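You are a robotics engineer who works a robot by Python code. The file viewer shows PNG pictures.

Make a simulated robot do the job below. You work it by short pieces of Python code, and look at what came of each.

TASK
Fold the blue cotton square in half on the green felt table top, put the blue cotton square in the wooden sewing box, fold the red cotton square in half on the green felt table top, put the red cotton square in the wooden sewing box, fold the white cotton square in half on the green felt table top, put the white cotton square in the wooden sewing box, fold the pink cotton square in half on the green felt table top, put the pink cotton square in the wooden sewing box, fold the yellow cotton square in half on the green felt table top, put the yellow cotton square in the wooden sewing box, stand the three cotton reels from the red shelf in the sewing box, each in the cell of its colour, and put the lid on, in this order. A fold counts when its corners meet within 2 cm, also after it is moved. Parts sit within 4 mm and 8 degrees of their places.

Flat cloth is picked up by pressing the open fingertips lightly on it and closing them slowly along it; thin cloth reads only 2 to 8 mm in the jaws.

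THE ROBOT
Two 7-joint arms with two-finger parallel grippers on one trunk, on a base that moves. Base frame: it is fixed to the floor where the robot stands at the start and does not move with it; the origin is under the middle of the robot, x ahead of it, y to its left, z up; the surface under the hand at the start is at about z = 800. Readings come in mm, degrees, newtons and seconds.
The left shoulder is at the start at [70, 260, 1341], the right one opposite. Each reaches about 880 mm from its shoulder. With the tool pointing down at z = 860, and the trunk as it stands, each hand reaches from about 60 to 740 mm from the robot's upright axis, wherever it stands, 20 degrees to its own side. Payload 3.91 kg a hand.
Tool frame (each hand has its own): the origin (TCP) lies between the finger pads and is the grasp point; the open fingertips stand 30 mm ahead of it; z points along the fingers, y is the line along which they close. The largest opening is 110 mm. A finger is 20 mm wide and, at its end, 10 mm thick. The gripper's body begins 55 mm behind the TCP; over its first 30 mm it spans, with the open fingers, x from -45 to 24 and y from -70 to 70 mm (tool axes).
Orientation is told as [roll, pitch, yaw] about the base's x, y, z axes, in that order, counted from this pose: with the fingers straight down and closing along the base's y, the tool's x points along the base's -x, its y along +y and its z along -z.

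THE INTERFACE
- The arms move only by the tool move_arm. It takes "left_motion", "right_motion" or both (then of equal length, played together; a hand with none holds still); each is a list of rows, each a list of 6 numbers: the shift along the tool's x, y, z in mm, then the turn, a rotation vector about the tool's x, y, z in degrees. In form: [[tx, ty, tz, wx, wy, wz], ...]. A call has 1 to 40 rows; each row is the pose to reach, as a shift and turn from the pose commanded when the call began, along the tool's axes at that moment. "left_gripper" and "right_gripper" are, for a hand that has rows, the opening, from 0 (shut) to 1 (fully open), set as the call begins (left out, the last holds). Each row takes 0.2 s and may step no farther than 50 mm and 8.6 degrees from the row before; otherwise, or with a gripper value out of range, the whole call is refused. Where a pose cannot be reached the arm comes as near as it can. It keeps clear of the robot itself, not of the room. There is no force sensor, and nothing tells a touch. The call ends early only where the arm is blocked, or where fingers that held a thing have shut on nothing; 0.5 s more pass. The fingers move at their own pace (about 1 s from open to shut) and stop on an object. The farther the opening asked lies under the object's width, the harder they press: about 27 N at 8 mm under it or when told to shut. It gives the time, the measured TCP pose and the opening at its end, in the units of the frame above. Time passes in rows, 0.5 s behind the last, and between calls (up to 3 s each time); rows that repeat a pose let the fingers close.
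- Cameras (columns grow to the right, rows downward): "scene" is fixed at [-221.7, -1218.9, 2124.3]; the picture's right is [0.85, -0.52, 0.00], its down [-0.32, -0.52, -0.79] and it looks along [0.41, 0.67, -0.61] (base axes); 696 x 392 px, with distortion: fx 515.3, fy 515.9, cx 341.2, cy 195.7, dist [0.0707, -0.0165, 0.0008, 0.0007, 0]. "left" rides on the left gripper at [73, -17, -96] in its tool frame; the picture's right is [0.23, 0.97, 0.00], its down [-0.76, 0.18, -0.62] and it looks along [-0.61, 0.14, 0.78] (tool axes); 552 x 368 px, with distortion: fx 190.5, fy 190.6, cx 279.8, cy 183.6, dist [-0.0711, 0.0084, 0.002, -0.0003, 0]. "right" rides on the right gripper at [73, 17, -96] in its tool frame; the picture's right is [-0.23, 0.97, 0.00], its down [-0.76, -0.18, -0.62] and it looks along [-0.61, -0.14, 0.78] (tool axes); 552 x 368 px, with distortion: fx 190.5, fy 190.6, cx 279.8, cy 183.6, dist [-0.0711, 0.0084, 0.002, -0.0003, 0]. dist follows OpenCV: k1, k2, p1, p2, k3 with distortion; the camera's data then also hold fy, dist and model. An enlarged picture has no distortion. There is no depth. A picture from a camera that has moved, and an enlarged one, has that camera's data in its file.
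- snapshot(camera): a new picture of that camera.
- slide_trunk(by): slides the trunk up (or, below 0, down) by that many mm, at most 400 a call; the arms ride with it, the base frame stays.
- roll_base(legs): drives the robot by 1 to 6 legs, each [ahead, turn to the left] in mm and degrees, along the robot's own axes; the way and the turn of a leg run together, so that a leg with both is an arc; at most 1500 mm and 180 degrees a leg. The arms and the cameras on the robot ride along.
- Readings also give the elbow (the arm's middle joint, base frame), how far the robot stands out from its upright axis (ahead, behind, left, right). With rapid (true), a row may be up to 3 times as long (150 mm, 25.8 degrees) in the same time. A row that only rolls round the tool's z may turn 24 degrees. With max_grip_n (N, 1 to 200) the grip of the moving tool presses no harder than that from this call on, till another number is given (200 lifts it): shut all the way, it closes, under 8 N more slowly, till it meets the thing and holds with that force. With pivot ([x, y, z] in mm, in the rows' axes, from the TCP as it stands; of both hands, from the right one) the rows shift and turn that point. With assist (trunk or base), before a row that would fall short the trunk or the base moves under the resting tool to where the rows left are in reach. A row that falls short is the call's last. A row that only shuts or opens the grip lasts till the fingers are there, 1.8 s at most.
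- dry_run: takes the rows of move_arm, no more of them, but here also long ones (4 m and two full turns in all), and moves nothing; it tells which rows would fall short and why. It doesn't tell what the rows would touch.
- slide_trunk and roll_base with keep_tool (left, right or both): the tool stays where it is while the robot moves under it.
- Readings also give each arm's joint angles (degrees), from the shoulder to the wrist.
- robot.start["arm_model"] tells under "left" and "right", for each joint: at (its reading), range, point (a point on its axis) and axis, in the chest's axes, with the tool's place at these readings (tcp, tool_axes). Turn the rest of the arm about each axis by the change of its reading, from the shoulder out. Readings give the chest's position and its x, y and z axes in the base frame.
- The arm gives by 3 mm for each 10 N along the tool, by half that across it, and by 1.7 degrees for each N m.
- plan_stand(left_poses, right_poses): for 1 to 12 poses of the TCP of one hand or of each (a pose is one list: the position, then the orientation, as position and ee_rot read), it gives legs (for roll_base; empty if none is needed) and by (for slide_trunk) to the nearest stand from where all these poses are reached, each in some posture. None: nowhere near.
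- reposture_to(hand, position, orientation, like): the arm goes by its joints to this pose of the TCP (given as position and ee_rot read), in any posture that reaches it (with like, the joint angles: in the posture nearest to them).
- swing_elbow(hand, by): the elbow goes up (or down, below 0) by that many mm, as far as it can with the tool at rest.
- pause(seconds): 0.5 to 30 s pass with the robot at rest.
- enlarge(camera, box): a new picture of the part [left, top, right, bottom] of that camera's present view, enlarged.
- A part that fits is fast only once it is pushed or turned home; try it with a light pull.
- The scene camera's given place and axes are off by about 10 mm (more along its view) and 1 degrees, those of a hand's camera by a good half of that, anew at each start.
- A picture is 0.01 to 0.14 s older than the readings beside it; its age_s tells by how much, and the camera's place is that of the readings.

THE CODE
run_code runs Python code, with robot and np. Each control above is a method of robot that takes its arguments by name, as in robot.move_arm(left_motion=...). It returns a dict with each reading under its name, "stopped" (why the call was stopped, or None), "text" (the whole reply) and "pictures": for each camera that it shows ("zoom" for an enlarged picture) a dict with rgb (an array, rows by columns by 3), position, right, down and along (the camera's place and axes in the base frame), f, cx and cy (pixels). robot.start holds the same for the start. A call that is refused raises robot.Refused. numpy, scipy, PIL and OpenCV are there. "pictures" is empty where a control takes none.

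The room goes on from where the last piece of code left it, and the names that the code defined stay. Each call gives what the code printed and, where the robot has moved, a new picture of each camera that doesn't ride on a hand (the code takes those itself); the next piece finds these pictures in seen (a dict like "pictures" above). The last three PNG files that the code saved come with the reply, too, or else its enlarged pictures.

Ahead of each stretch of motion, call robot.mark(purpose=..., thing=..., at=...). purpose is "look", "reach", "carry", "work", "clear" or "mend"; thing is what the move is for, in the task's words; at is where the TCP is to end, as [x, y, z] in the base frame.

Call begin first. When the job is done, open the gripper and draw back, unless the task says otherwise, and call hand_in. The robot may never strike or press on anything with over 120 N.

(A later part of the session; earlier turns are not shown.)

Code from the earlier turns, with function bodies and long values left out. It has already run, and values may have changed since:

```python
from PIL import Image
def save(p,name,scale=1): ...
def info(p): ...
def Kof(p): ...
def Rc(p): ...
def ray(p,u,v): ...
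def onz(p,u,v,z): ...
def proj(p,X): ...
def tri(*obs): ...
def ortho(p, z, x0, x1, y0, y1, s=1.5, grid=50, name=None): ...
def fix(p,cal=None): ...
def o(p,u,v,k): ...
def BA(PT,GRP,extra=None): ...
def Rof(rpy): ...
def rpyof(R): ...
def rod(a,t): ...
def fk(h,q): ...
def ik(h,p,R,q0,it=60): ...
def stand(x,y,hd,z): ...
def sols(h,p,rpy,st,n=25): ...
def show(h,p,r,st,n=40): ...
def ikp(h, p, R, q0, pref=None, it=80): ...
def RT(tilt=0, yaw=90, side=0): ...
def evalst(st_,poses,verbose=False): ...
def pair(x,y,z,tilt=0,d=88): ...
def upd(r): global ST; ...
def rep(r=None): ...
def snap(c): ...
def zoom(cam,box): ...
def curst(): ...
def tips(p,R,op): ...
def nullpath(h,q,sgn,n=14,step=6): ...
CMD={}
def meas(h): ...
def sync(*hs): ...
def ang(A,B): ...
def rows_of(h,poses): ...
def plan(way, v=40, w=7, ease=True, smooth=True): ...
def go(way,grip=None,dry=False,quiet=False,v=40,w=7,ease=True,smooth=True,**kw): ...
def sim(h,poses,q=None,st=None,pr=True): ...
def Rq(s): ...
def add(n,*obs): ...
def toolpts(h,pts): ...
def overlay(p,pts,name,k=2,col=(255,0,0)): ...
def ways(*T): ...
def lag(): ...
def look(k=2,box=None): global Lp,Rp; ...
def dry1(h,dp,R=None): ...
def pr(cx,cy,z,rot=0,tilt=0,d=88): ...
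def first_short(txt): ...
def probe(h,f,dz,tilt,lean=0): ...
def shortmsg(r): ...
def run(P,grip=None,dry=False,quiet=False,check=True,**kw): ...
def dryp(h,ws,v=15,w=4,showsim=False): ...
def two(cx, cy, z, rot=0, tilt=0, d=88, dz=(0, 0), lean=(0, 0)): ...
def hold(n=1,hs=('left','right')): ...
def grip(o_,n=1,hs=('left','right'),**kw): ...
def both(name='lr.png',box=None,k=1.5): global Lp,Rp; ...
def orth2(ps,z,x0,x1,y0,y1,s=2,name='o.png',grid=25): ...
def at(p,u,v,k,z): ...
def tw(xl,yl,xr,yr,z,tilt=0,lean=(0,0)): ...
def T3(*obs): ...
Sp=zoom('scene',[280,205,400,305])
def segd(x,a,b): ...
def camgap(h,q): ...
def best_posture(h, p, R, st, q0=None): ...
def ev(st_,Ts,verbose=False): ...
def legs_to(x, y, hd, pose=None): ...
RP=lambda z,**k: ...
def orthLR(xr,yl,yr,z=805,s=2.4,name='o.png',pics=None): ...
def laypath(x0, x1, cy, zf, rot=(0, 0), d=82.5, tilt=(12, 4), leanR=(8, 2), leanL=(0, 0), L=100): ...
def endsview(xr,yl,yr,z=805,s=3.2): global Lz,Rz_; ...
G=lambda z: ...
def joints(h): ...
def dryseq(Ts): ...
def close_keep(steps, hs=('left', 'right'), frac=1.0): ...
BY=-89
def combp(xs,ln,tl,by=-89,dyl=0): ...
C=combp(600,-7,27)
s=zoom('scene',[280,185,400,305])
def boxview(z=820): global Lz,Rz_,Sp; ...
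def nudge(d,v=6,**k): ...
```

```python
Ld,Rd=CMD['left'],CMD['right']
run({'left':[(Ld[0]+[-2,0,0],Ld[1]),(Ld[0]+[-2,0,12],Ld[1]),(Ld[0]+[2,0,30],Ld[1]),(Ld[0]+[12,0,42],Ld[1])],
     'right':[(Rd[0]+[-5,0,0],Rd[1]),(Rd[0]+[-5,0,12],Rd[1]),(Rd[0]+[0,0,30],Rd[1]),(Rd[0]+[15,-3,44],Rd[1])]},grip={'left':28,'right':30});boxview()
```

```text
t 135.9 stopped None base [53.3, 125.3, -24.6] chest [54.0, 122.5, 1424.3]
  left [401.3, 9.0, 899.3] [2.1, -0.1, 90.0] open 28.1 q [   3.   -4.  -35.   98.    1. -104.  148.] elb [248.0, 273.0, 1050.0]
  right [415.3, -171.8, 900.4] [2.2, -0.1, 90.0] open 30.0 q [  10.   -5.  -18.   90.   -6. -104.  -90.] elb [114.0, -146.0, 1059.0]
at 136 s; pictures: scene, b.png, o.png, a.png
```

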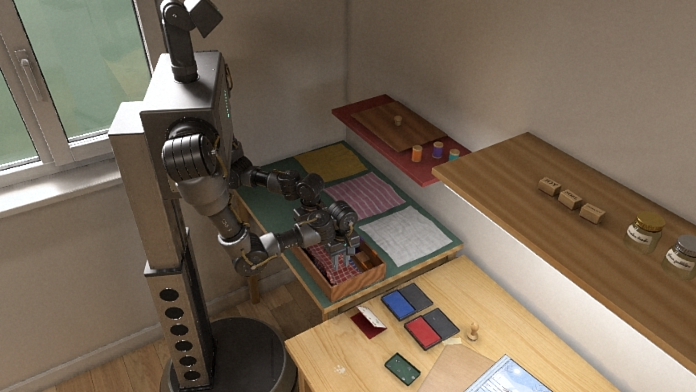

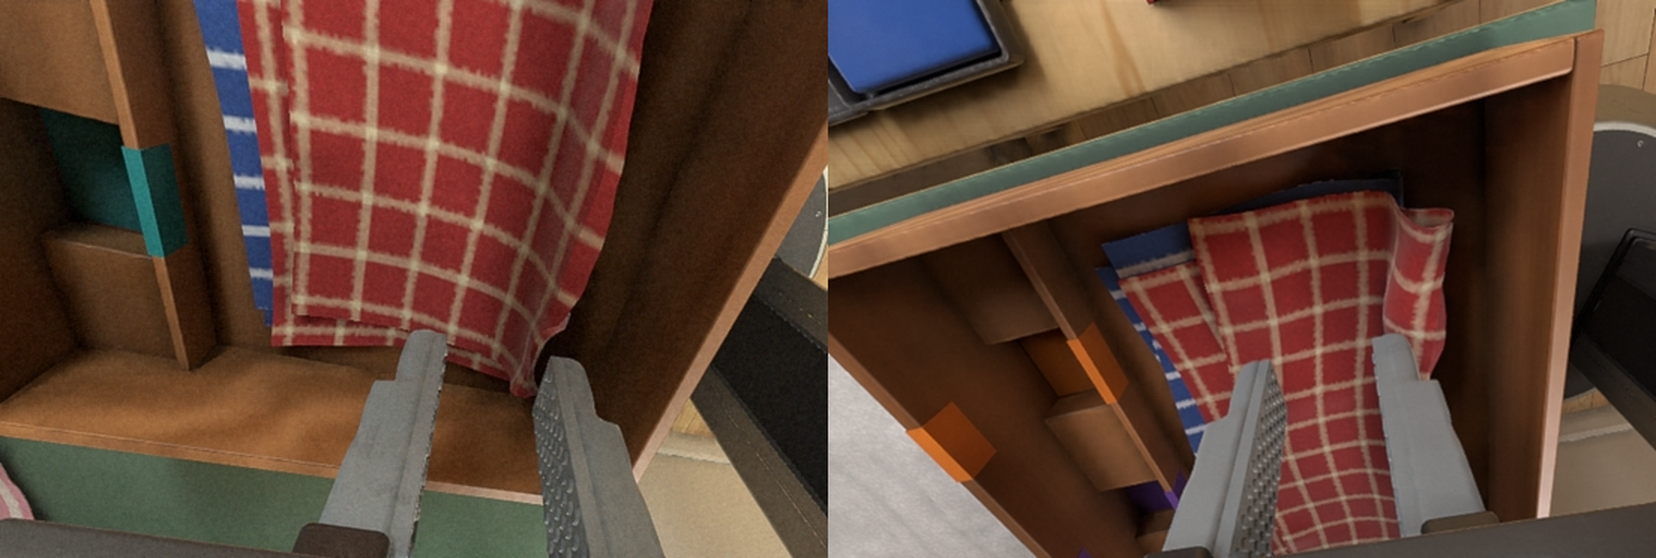

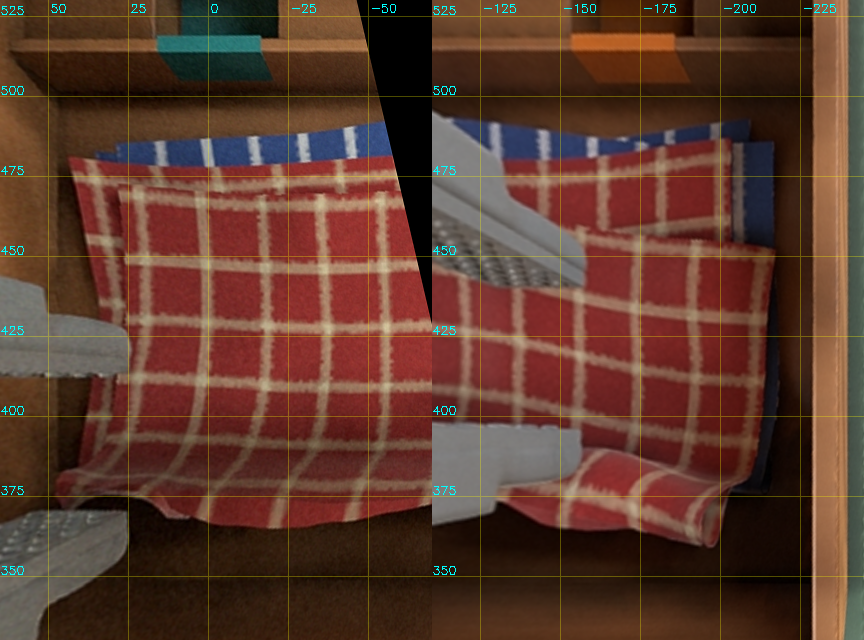

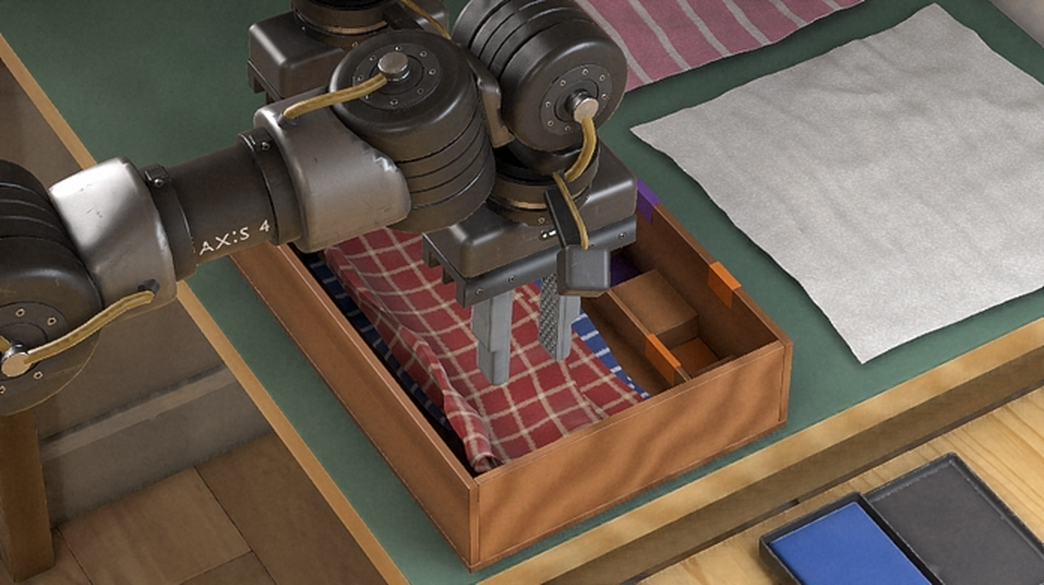

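```python
robot.mark(purpose='mend',thing='red cotton square',at=[451,-189,836])
Rr=RT(0,109)
P=plan({'right':[([445,-186,870],Rr),([451,-189,850],Rr)]},v=18,w=6)
run({'right':P['right']+[(np.array([451,-189,z_]),Rr) for z_ in (843,838.5)]},grip={'right':62},quiet=True);print(lag());boxview(815)
```

```text
{'left': [-0.3, -0.1, 0.0, 28.1], 'right': [0.1, -0.3, 0.6, 62.0]}
at 138 s; pictures: scene, b.png, o.png, a.png
```

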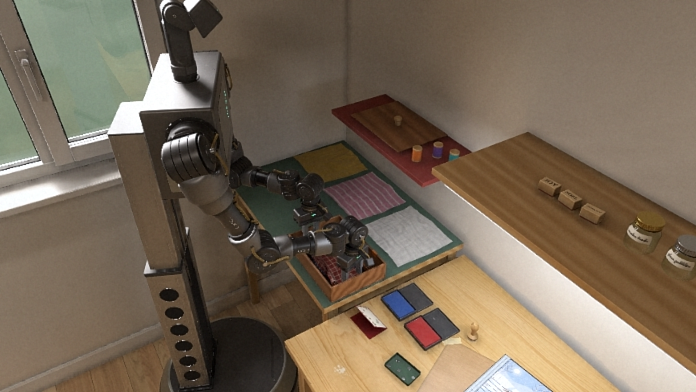

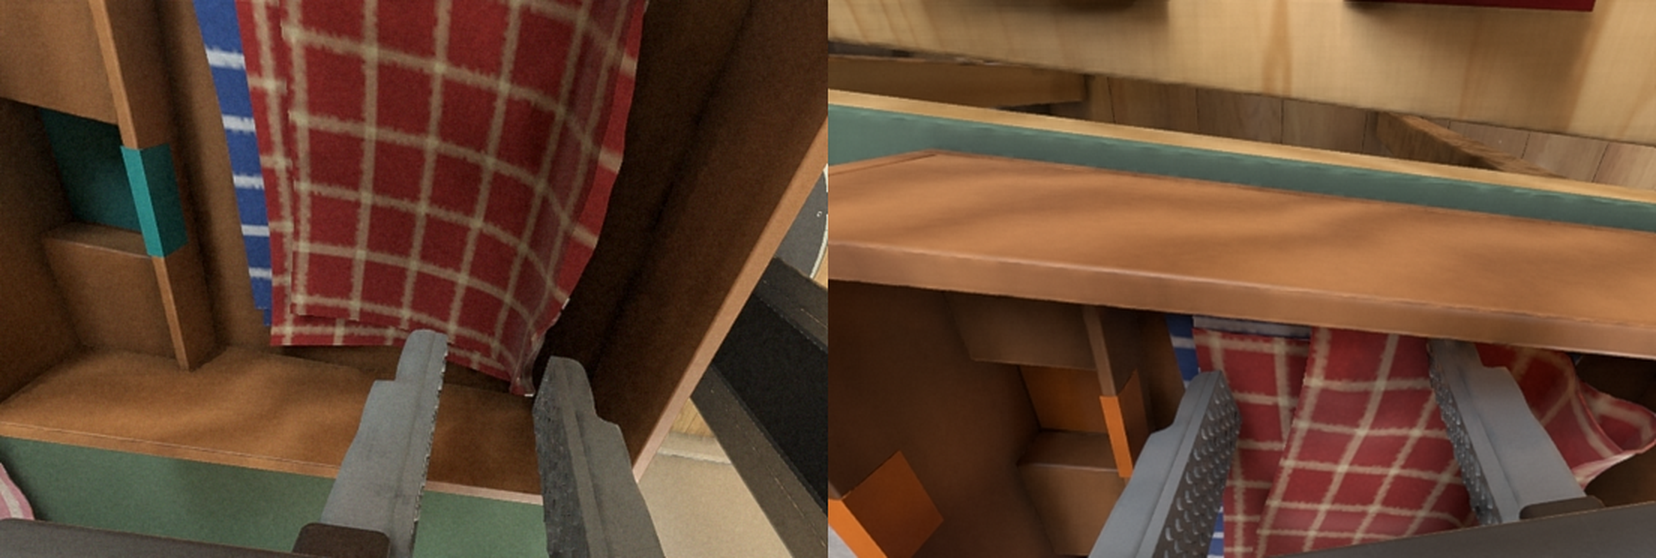

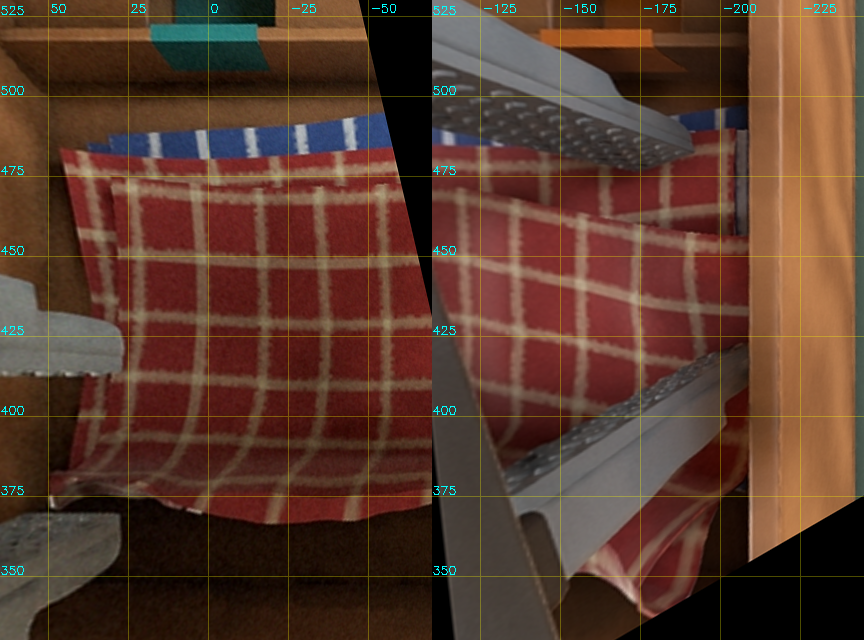

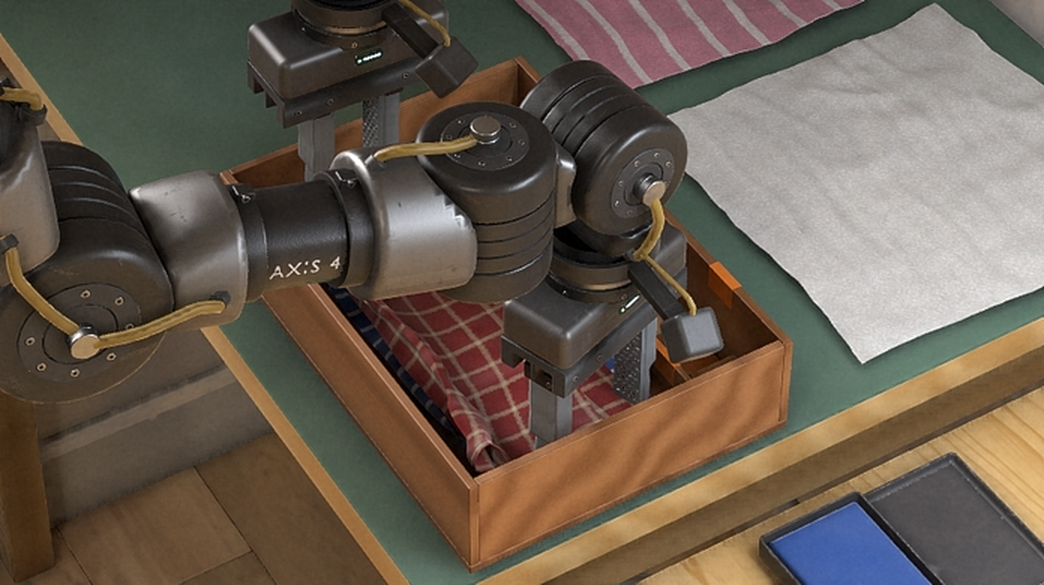

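```python
nudge({'right':[0,0,-3]});print(lag())
close_keep([55,48],hs=('right',));print(lag());boxview(815)
```

```text
{'left': [-0.9, 0.2, 0.3, 28.1], 'right': [0.0, -0.1, 2.9, 62.0]}
{'left': [-0.9, 0.1, 0.3, 28.1], 'right': [0.3, 0.0, 2.9, 47.6]}
at 140 s; pictures: scene, b.png, o.png, a.png
```

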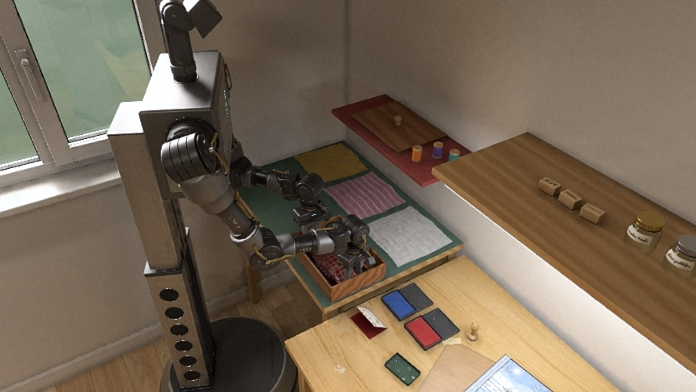

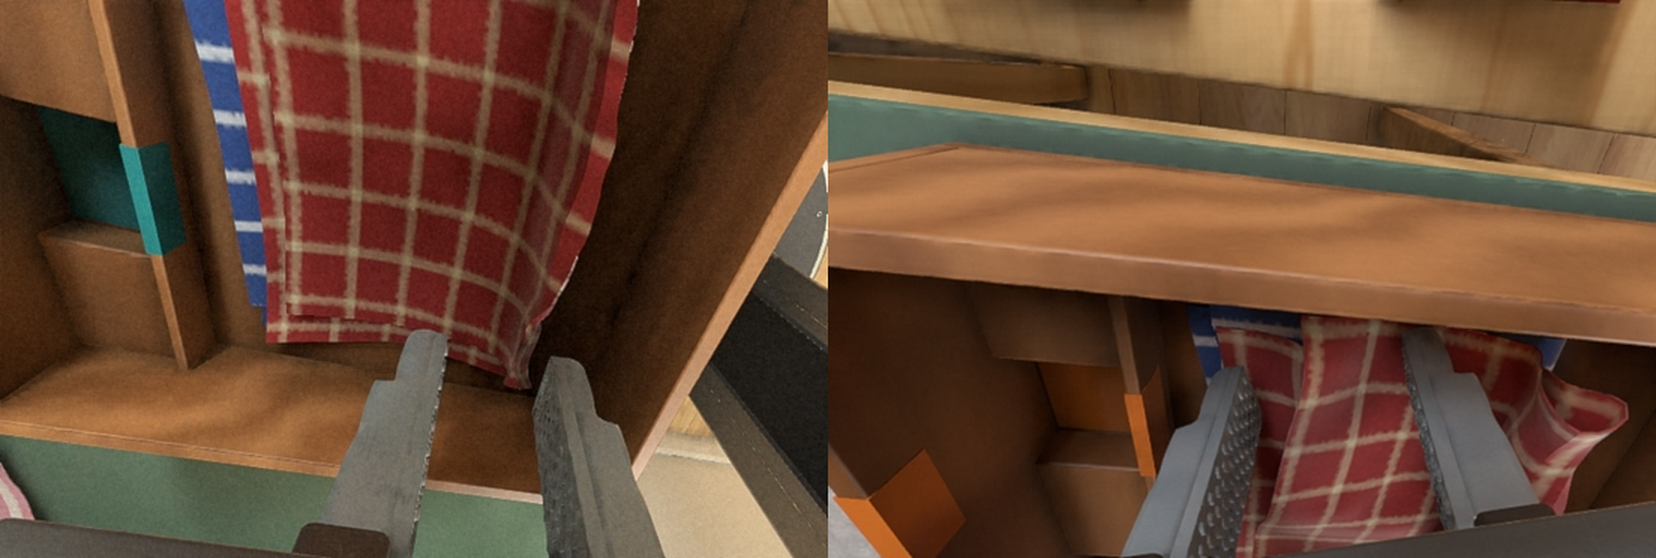

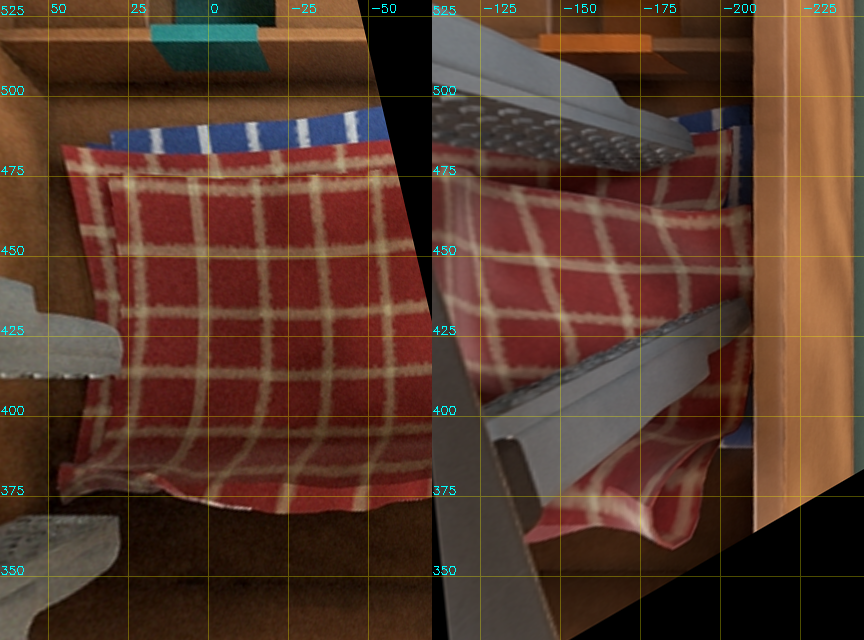

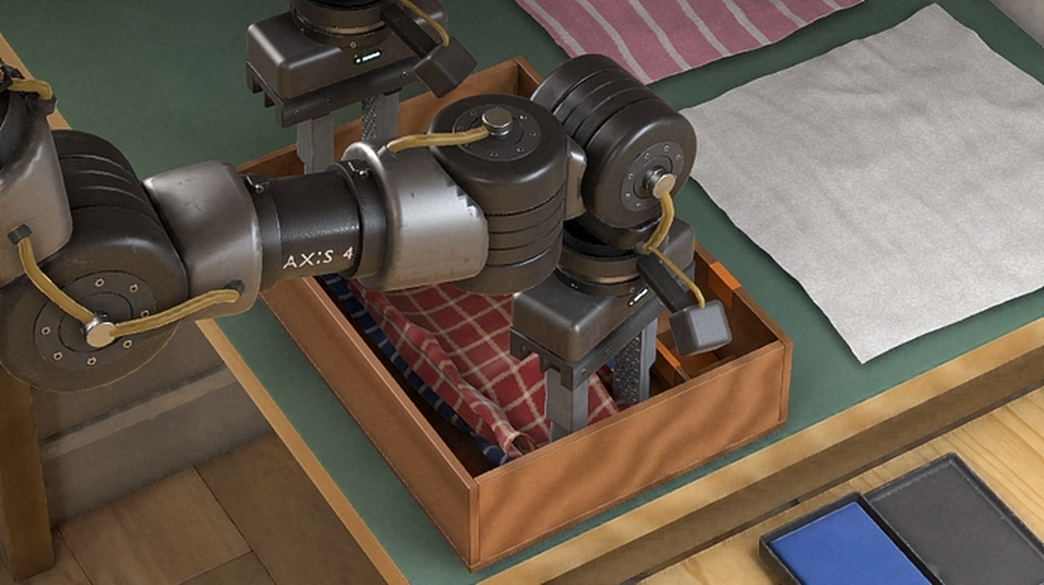

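```python
close_keep([55,62],hs=('right',));print(lag());print(CMD['right'][0])
nudge({'right':[0,0,16]},v=8);boxview(815)
```

```text
{'left': [-0.4, 0.2, 0.1, 28.1], 'right': [1.6, 0.2, 3.1, 61.6]}
[ 450.8 -189.1  835.5]
at 143 s; pictures: scene, b.png, o.png, a.png
```

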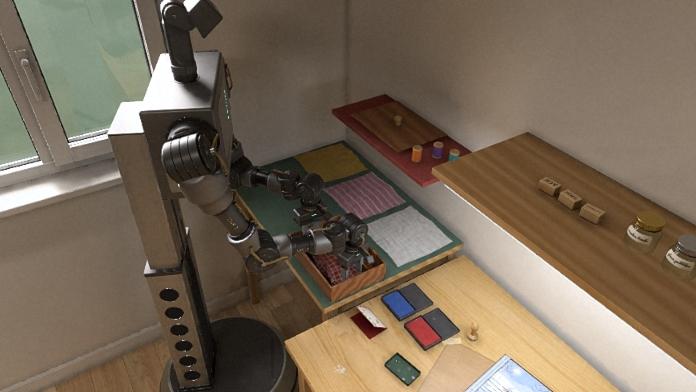

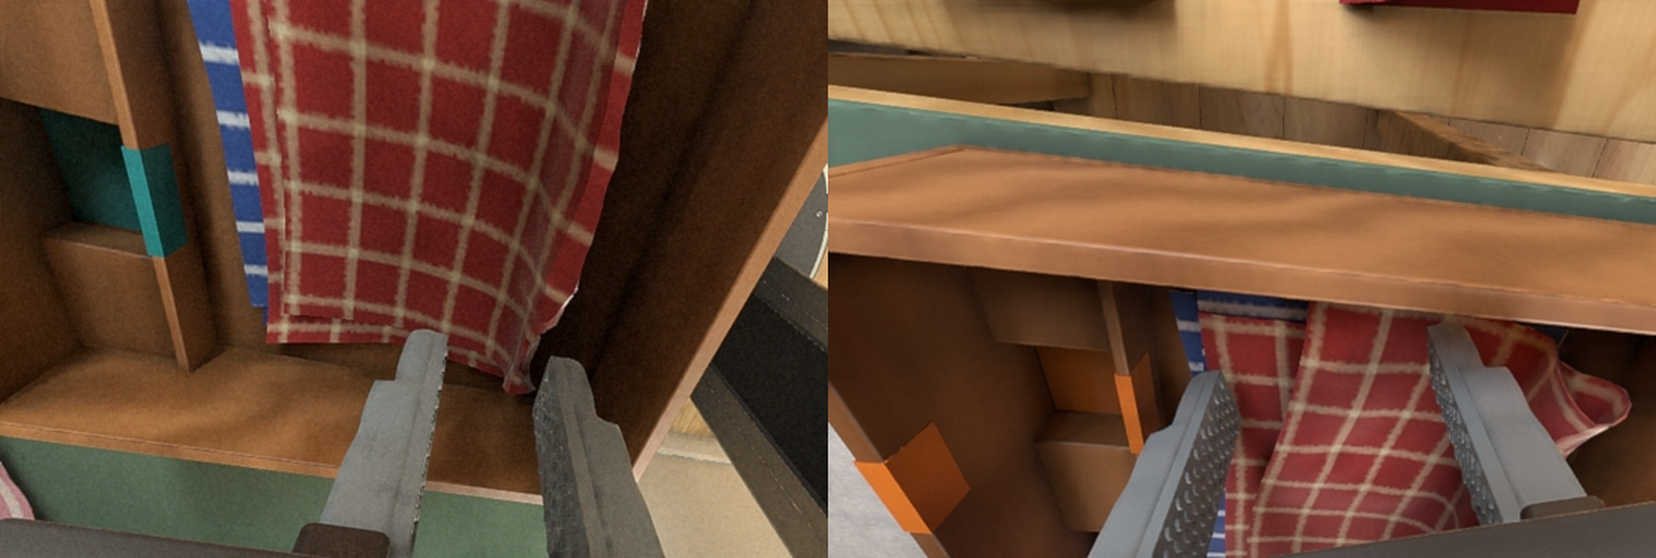

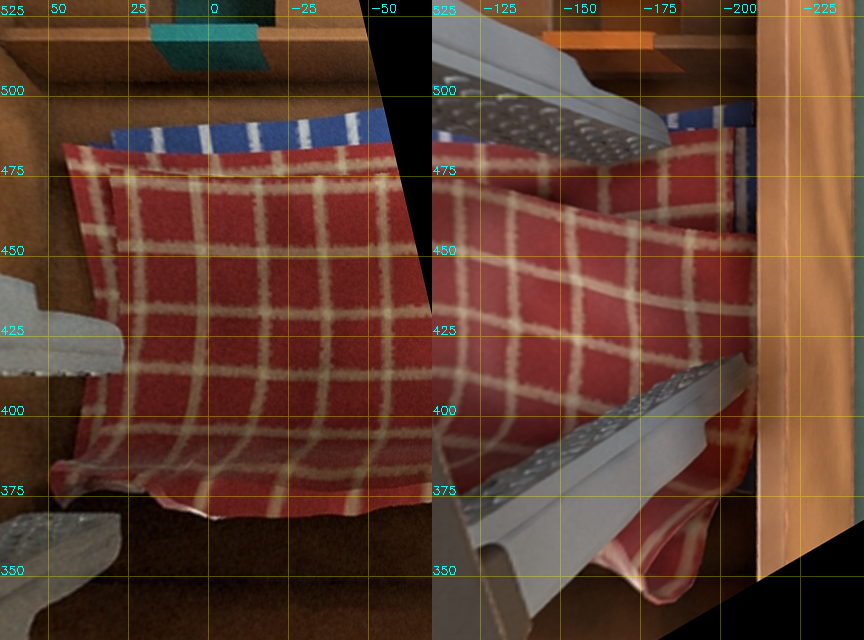

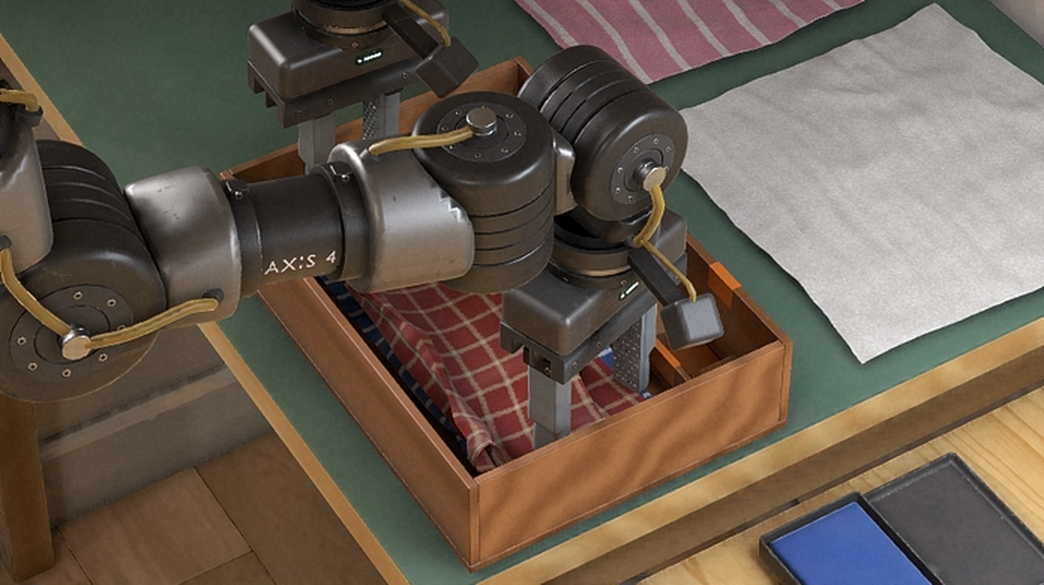

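```python
run({'right':[(np.array(p_,float),Rr) for p_ in ([462,-190,851],[468,-191,850],[468,-191,843],[468,-191,838],[468,-191,836])]},grip={'right':28},quiet=True);print(lag())
Ra=zoom('right',[200,110,340,203])
close_keep([19],hs=('right',));print(lag());boxview(815);Rb=zoom('right',[200,110,340,203])
Image.fromarray(np.hstack([Ra['rgb'],Rb['rgb']])).resize((1656,558),Image.LANCZOS).save('b.png')
```

```text
{'left': [-0.7, 0.3, 0.3, 28.1], 'right': [-0.2, 0.2, 2.7, 28.1]}
{'left': [-0.6, 0.1, 0.2, 28.1], 'right': [-0.2, -0.8, 2.6, 18.3]}
at 145 s; pictures: scene, o.png, a.png, b.png
```

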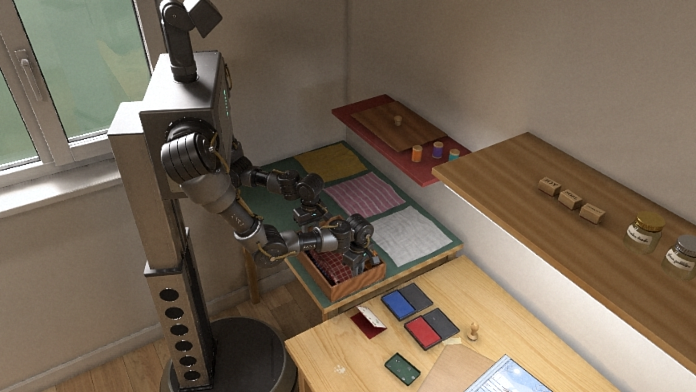

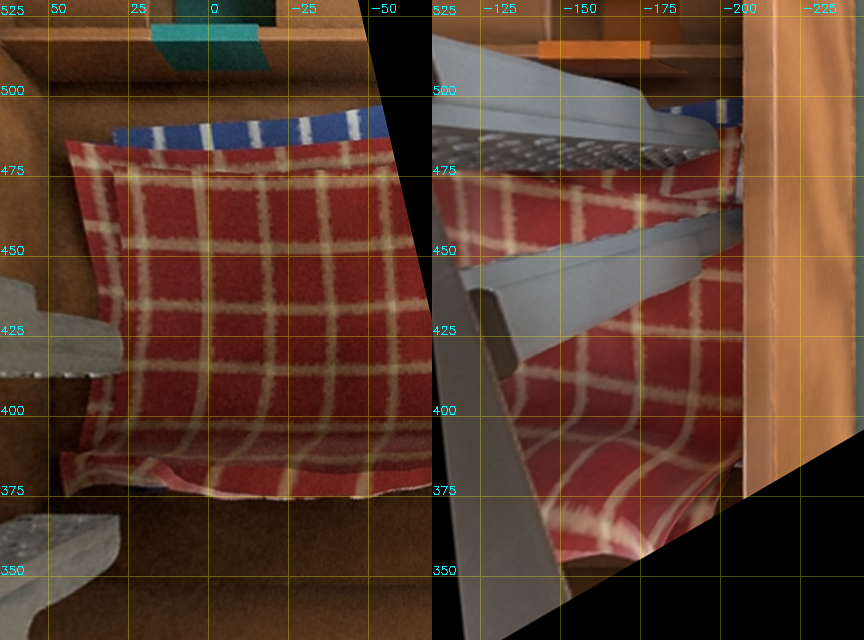

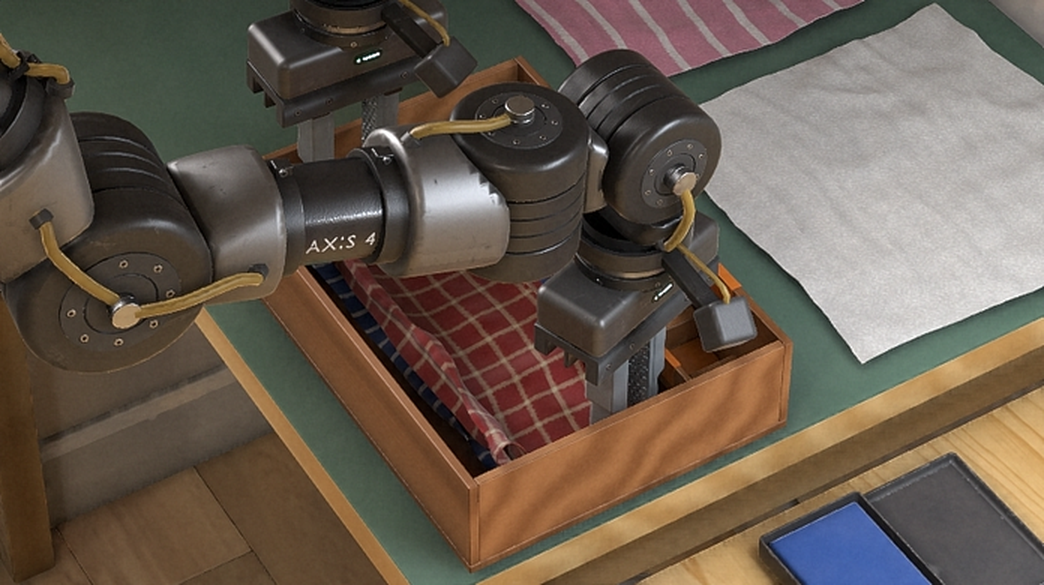

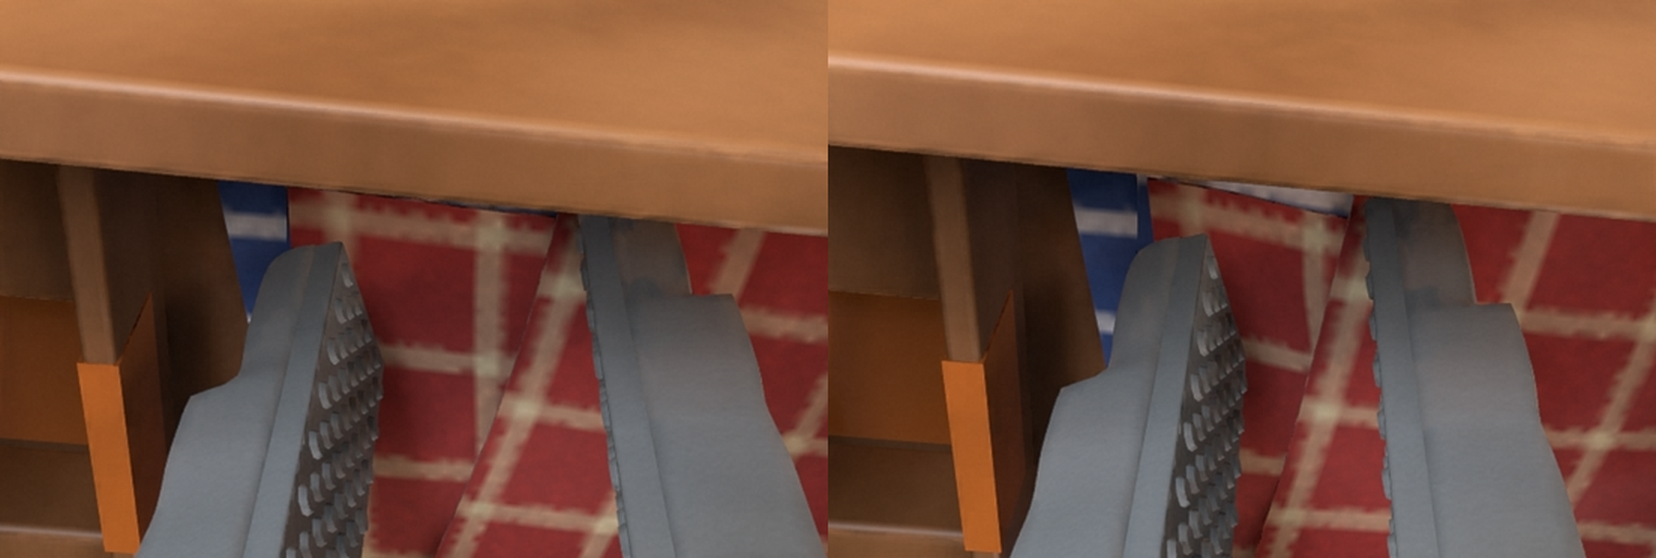

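```python
close_keep([12.5],hs=('right',));print(lag());Ra=zoom('right',[200,110,340,203])
p_=CMD['right'][0].copy();print(p_)
run({'right':[(p_+[0,0,8],Rr),(p_+[-3,3,22],Rr),(p_+[-6,10,34],RT(0,105))]},quiet=True)
boxview(815);Rb=zoom('right',[180,80,340,186])
Image.fromarray(np.hstack([Ra['rgb'],Rb['rgb']])).resize((1656,558),Image.LANCZOS).save('b.png')
```

```text
{'left': [-0.8, 0.1, 0.3, 28.1], 'right': [-0.1, -0.5, 2.6, 12.1]}
[ 475.  -188.6  836. ]
at 147 s; pictures: scene, o.png, a.png, b.png
```

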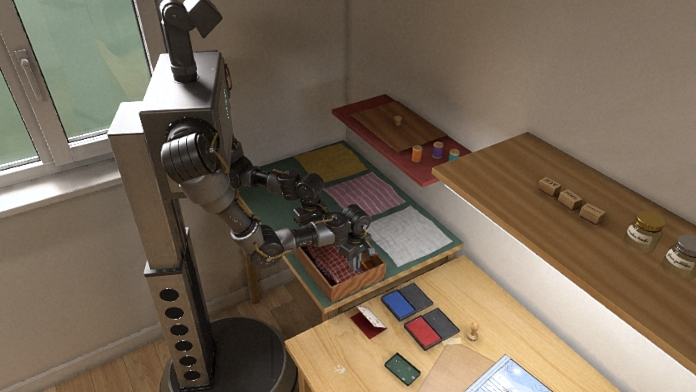

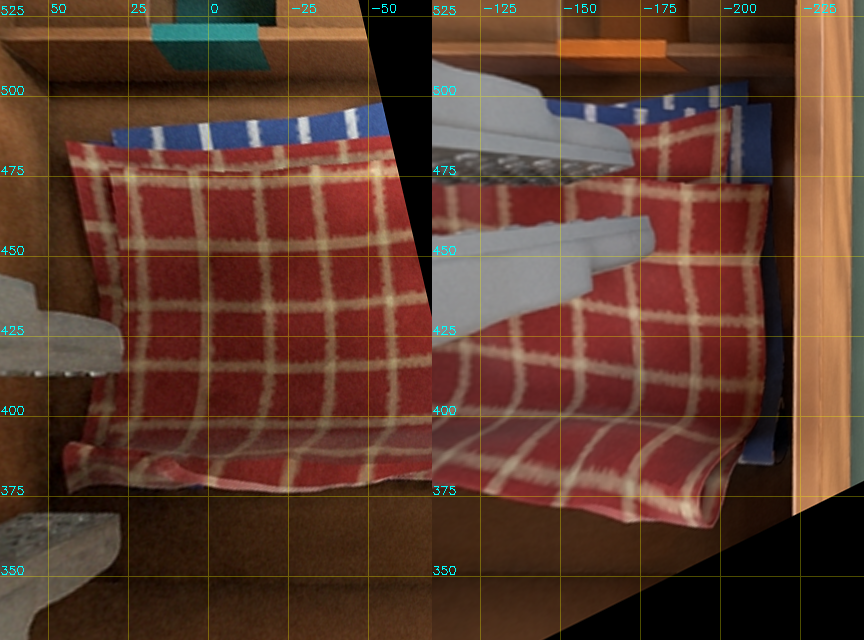

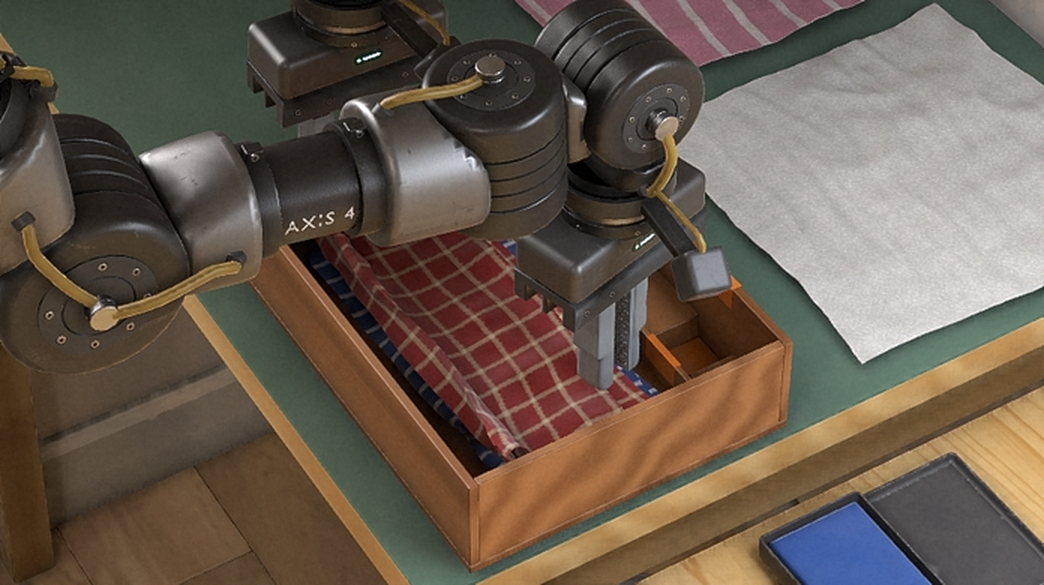

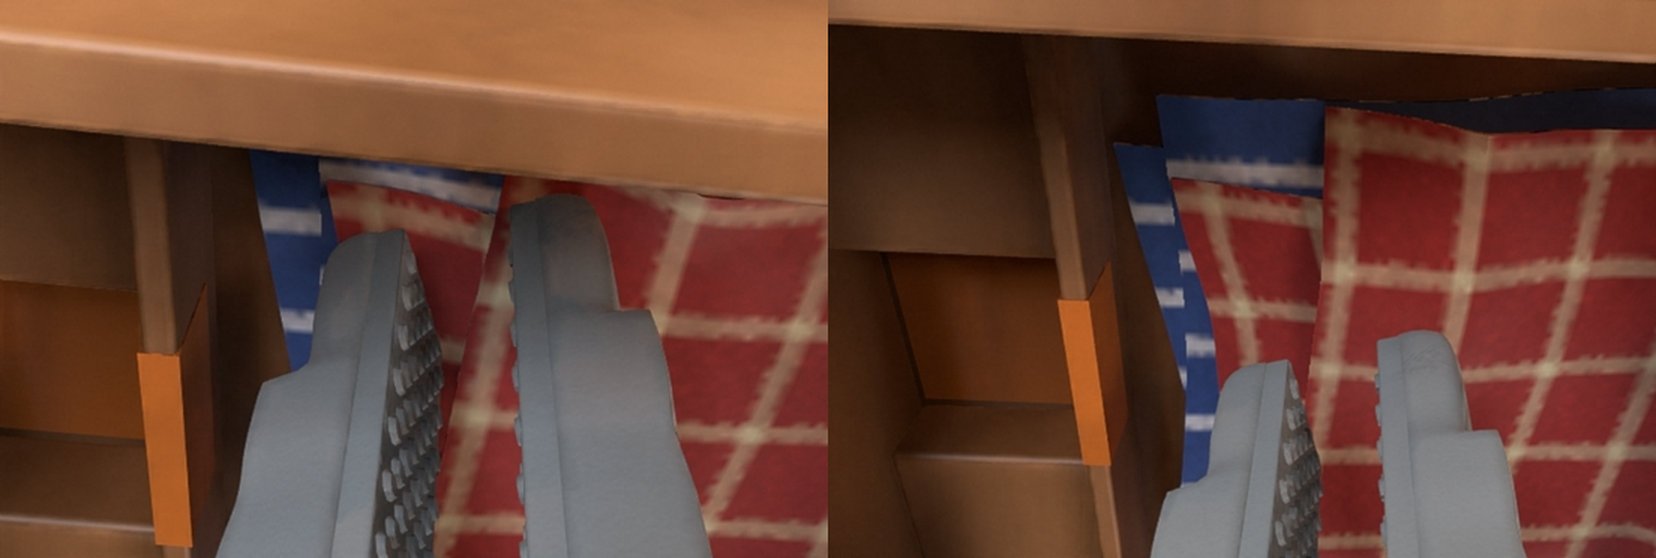

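```python
robot.mark(purpose='mend',thing='red cotton square',at=[458,22,836])
R90=RT(0,90)
PL_=[(np.array(p_,float),R90) for p_ in ([425,8,890],[448,8,872],[457,8,855],[458,8,845],[458,8,839],[458,8,836.3])]
PR_=[(np.array(p_,float),R_) for p_,R_ in (([476,-180,868],RT(0,100)),([484,-183,862],RT(0,94)),([488,-185,852],R90),([488,-185,844],R90),([488,-185,838],R90),([488,-185,834.5],R90))]
run({'left':PL_,'right':PR_},grip={'left':0,'right':0},quiet=True);print(lag())
nudge({'left':[0,13,0]},v=4);print(lag());boxview(815)
```

```text
{'left': [-0.7, -0.1, 2.8, 0.0], 'right': [0.1, 0.2, 3.7, 0.0]}
{'left': [-0.4, -2.4, 2.8, 0.0], 'right': [0.2, 0.0, 3.7, 0.0]}
at 149 s; pictures: scene, b.png, o.png, a.png
```

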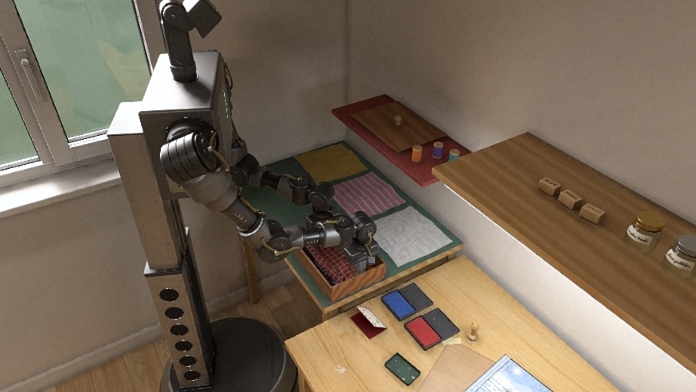

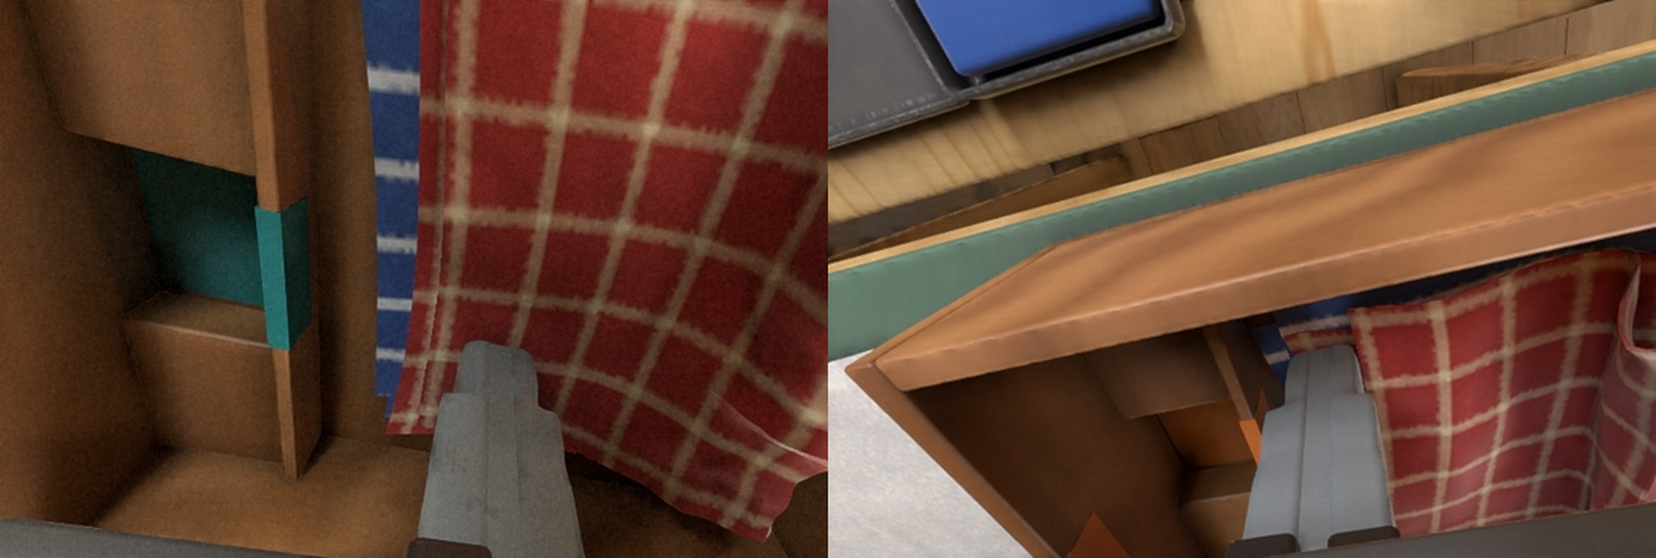

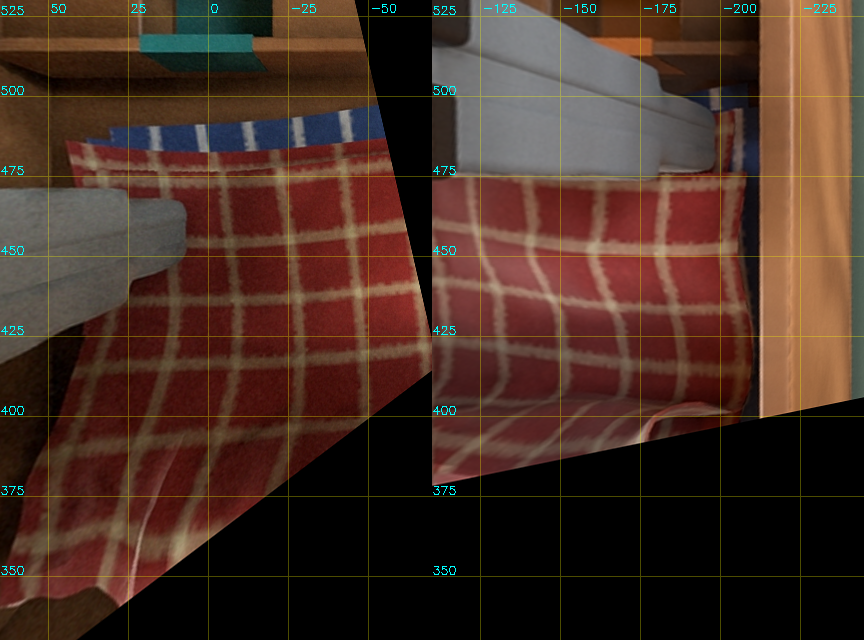

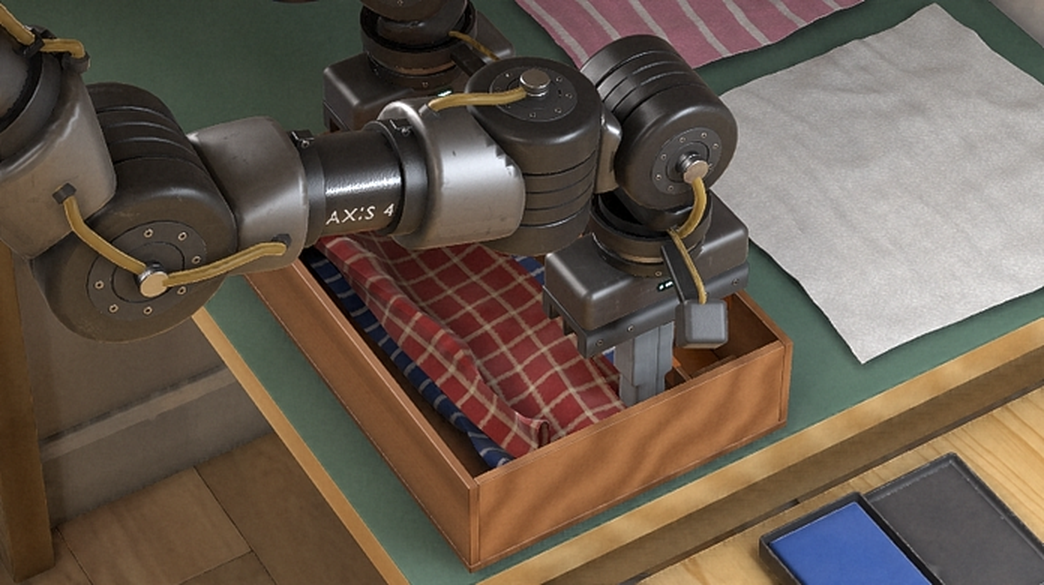

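```python
robot.mark(purpose='mend',thing='red cotton square',at=[480,-188,836])
nudge({'right':[0,0,14]},v=10)
R95=RT(0.3,96)
run({'right':[(np.array(p_,float),R95) for p_ in ([482,-186,853],[474,-188,853],[473,-189,845],[473,-189,838],[473,-189,835.7])]},grip={'right':27},quiet=True);print(lag())
Ra=zoom('right',[200,110,340,203])
close_keep([19.5,12.5],hs=('right',));print(lag());Rb=zoom('right',[200,110,340,203])
pl_,pr_=CMD['left'][0].copy(),CMD['right'][0].copy()
run({'left':[(pl_+d_,R90) for d_ in ([0,0,0],[0,0,0],[0,-2,8],[-4,-6,24],[-10,-14,42])],'right':[(pr_+d_,R90) for d_ in ([0,0,8],[-3,3,22],[-10,8,36],[-18,12,42],[-22,14,44])]},quiet=True)
boxview(815)
```

```text
{'left': [-0.4, -1.1, 2.8, 0.0], 'right': [-0.8, 0.0, 3.0, 26.9]}
{'left': [-0.4, -1.1, 2.8, 0.0], 'right': [-0.4, 0.0, 2.9, 12.5]}
at 154 s; pictures: scene, b.png, o.png, a.png
```

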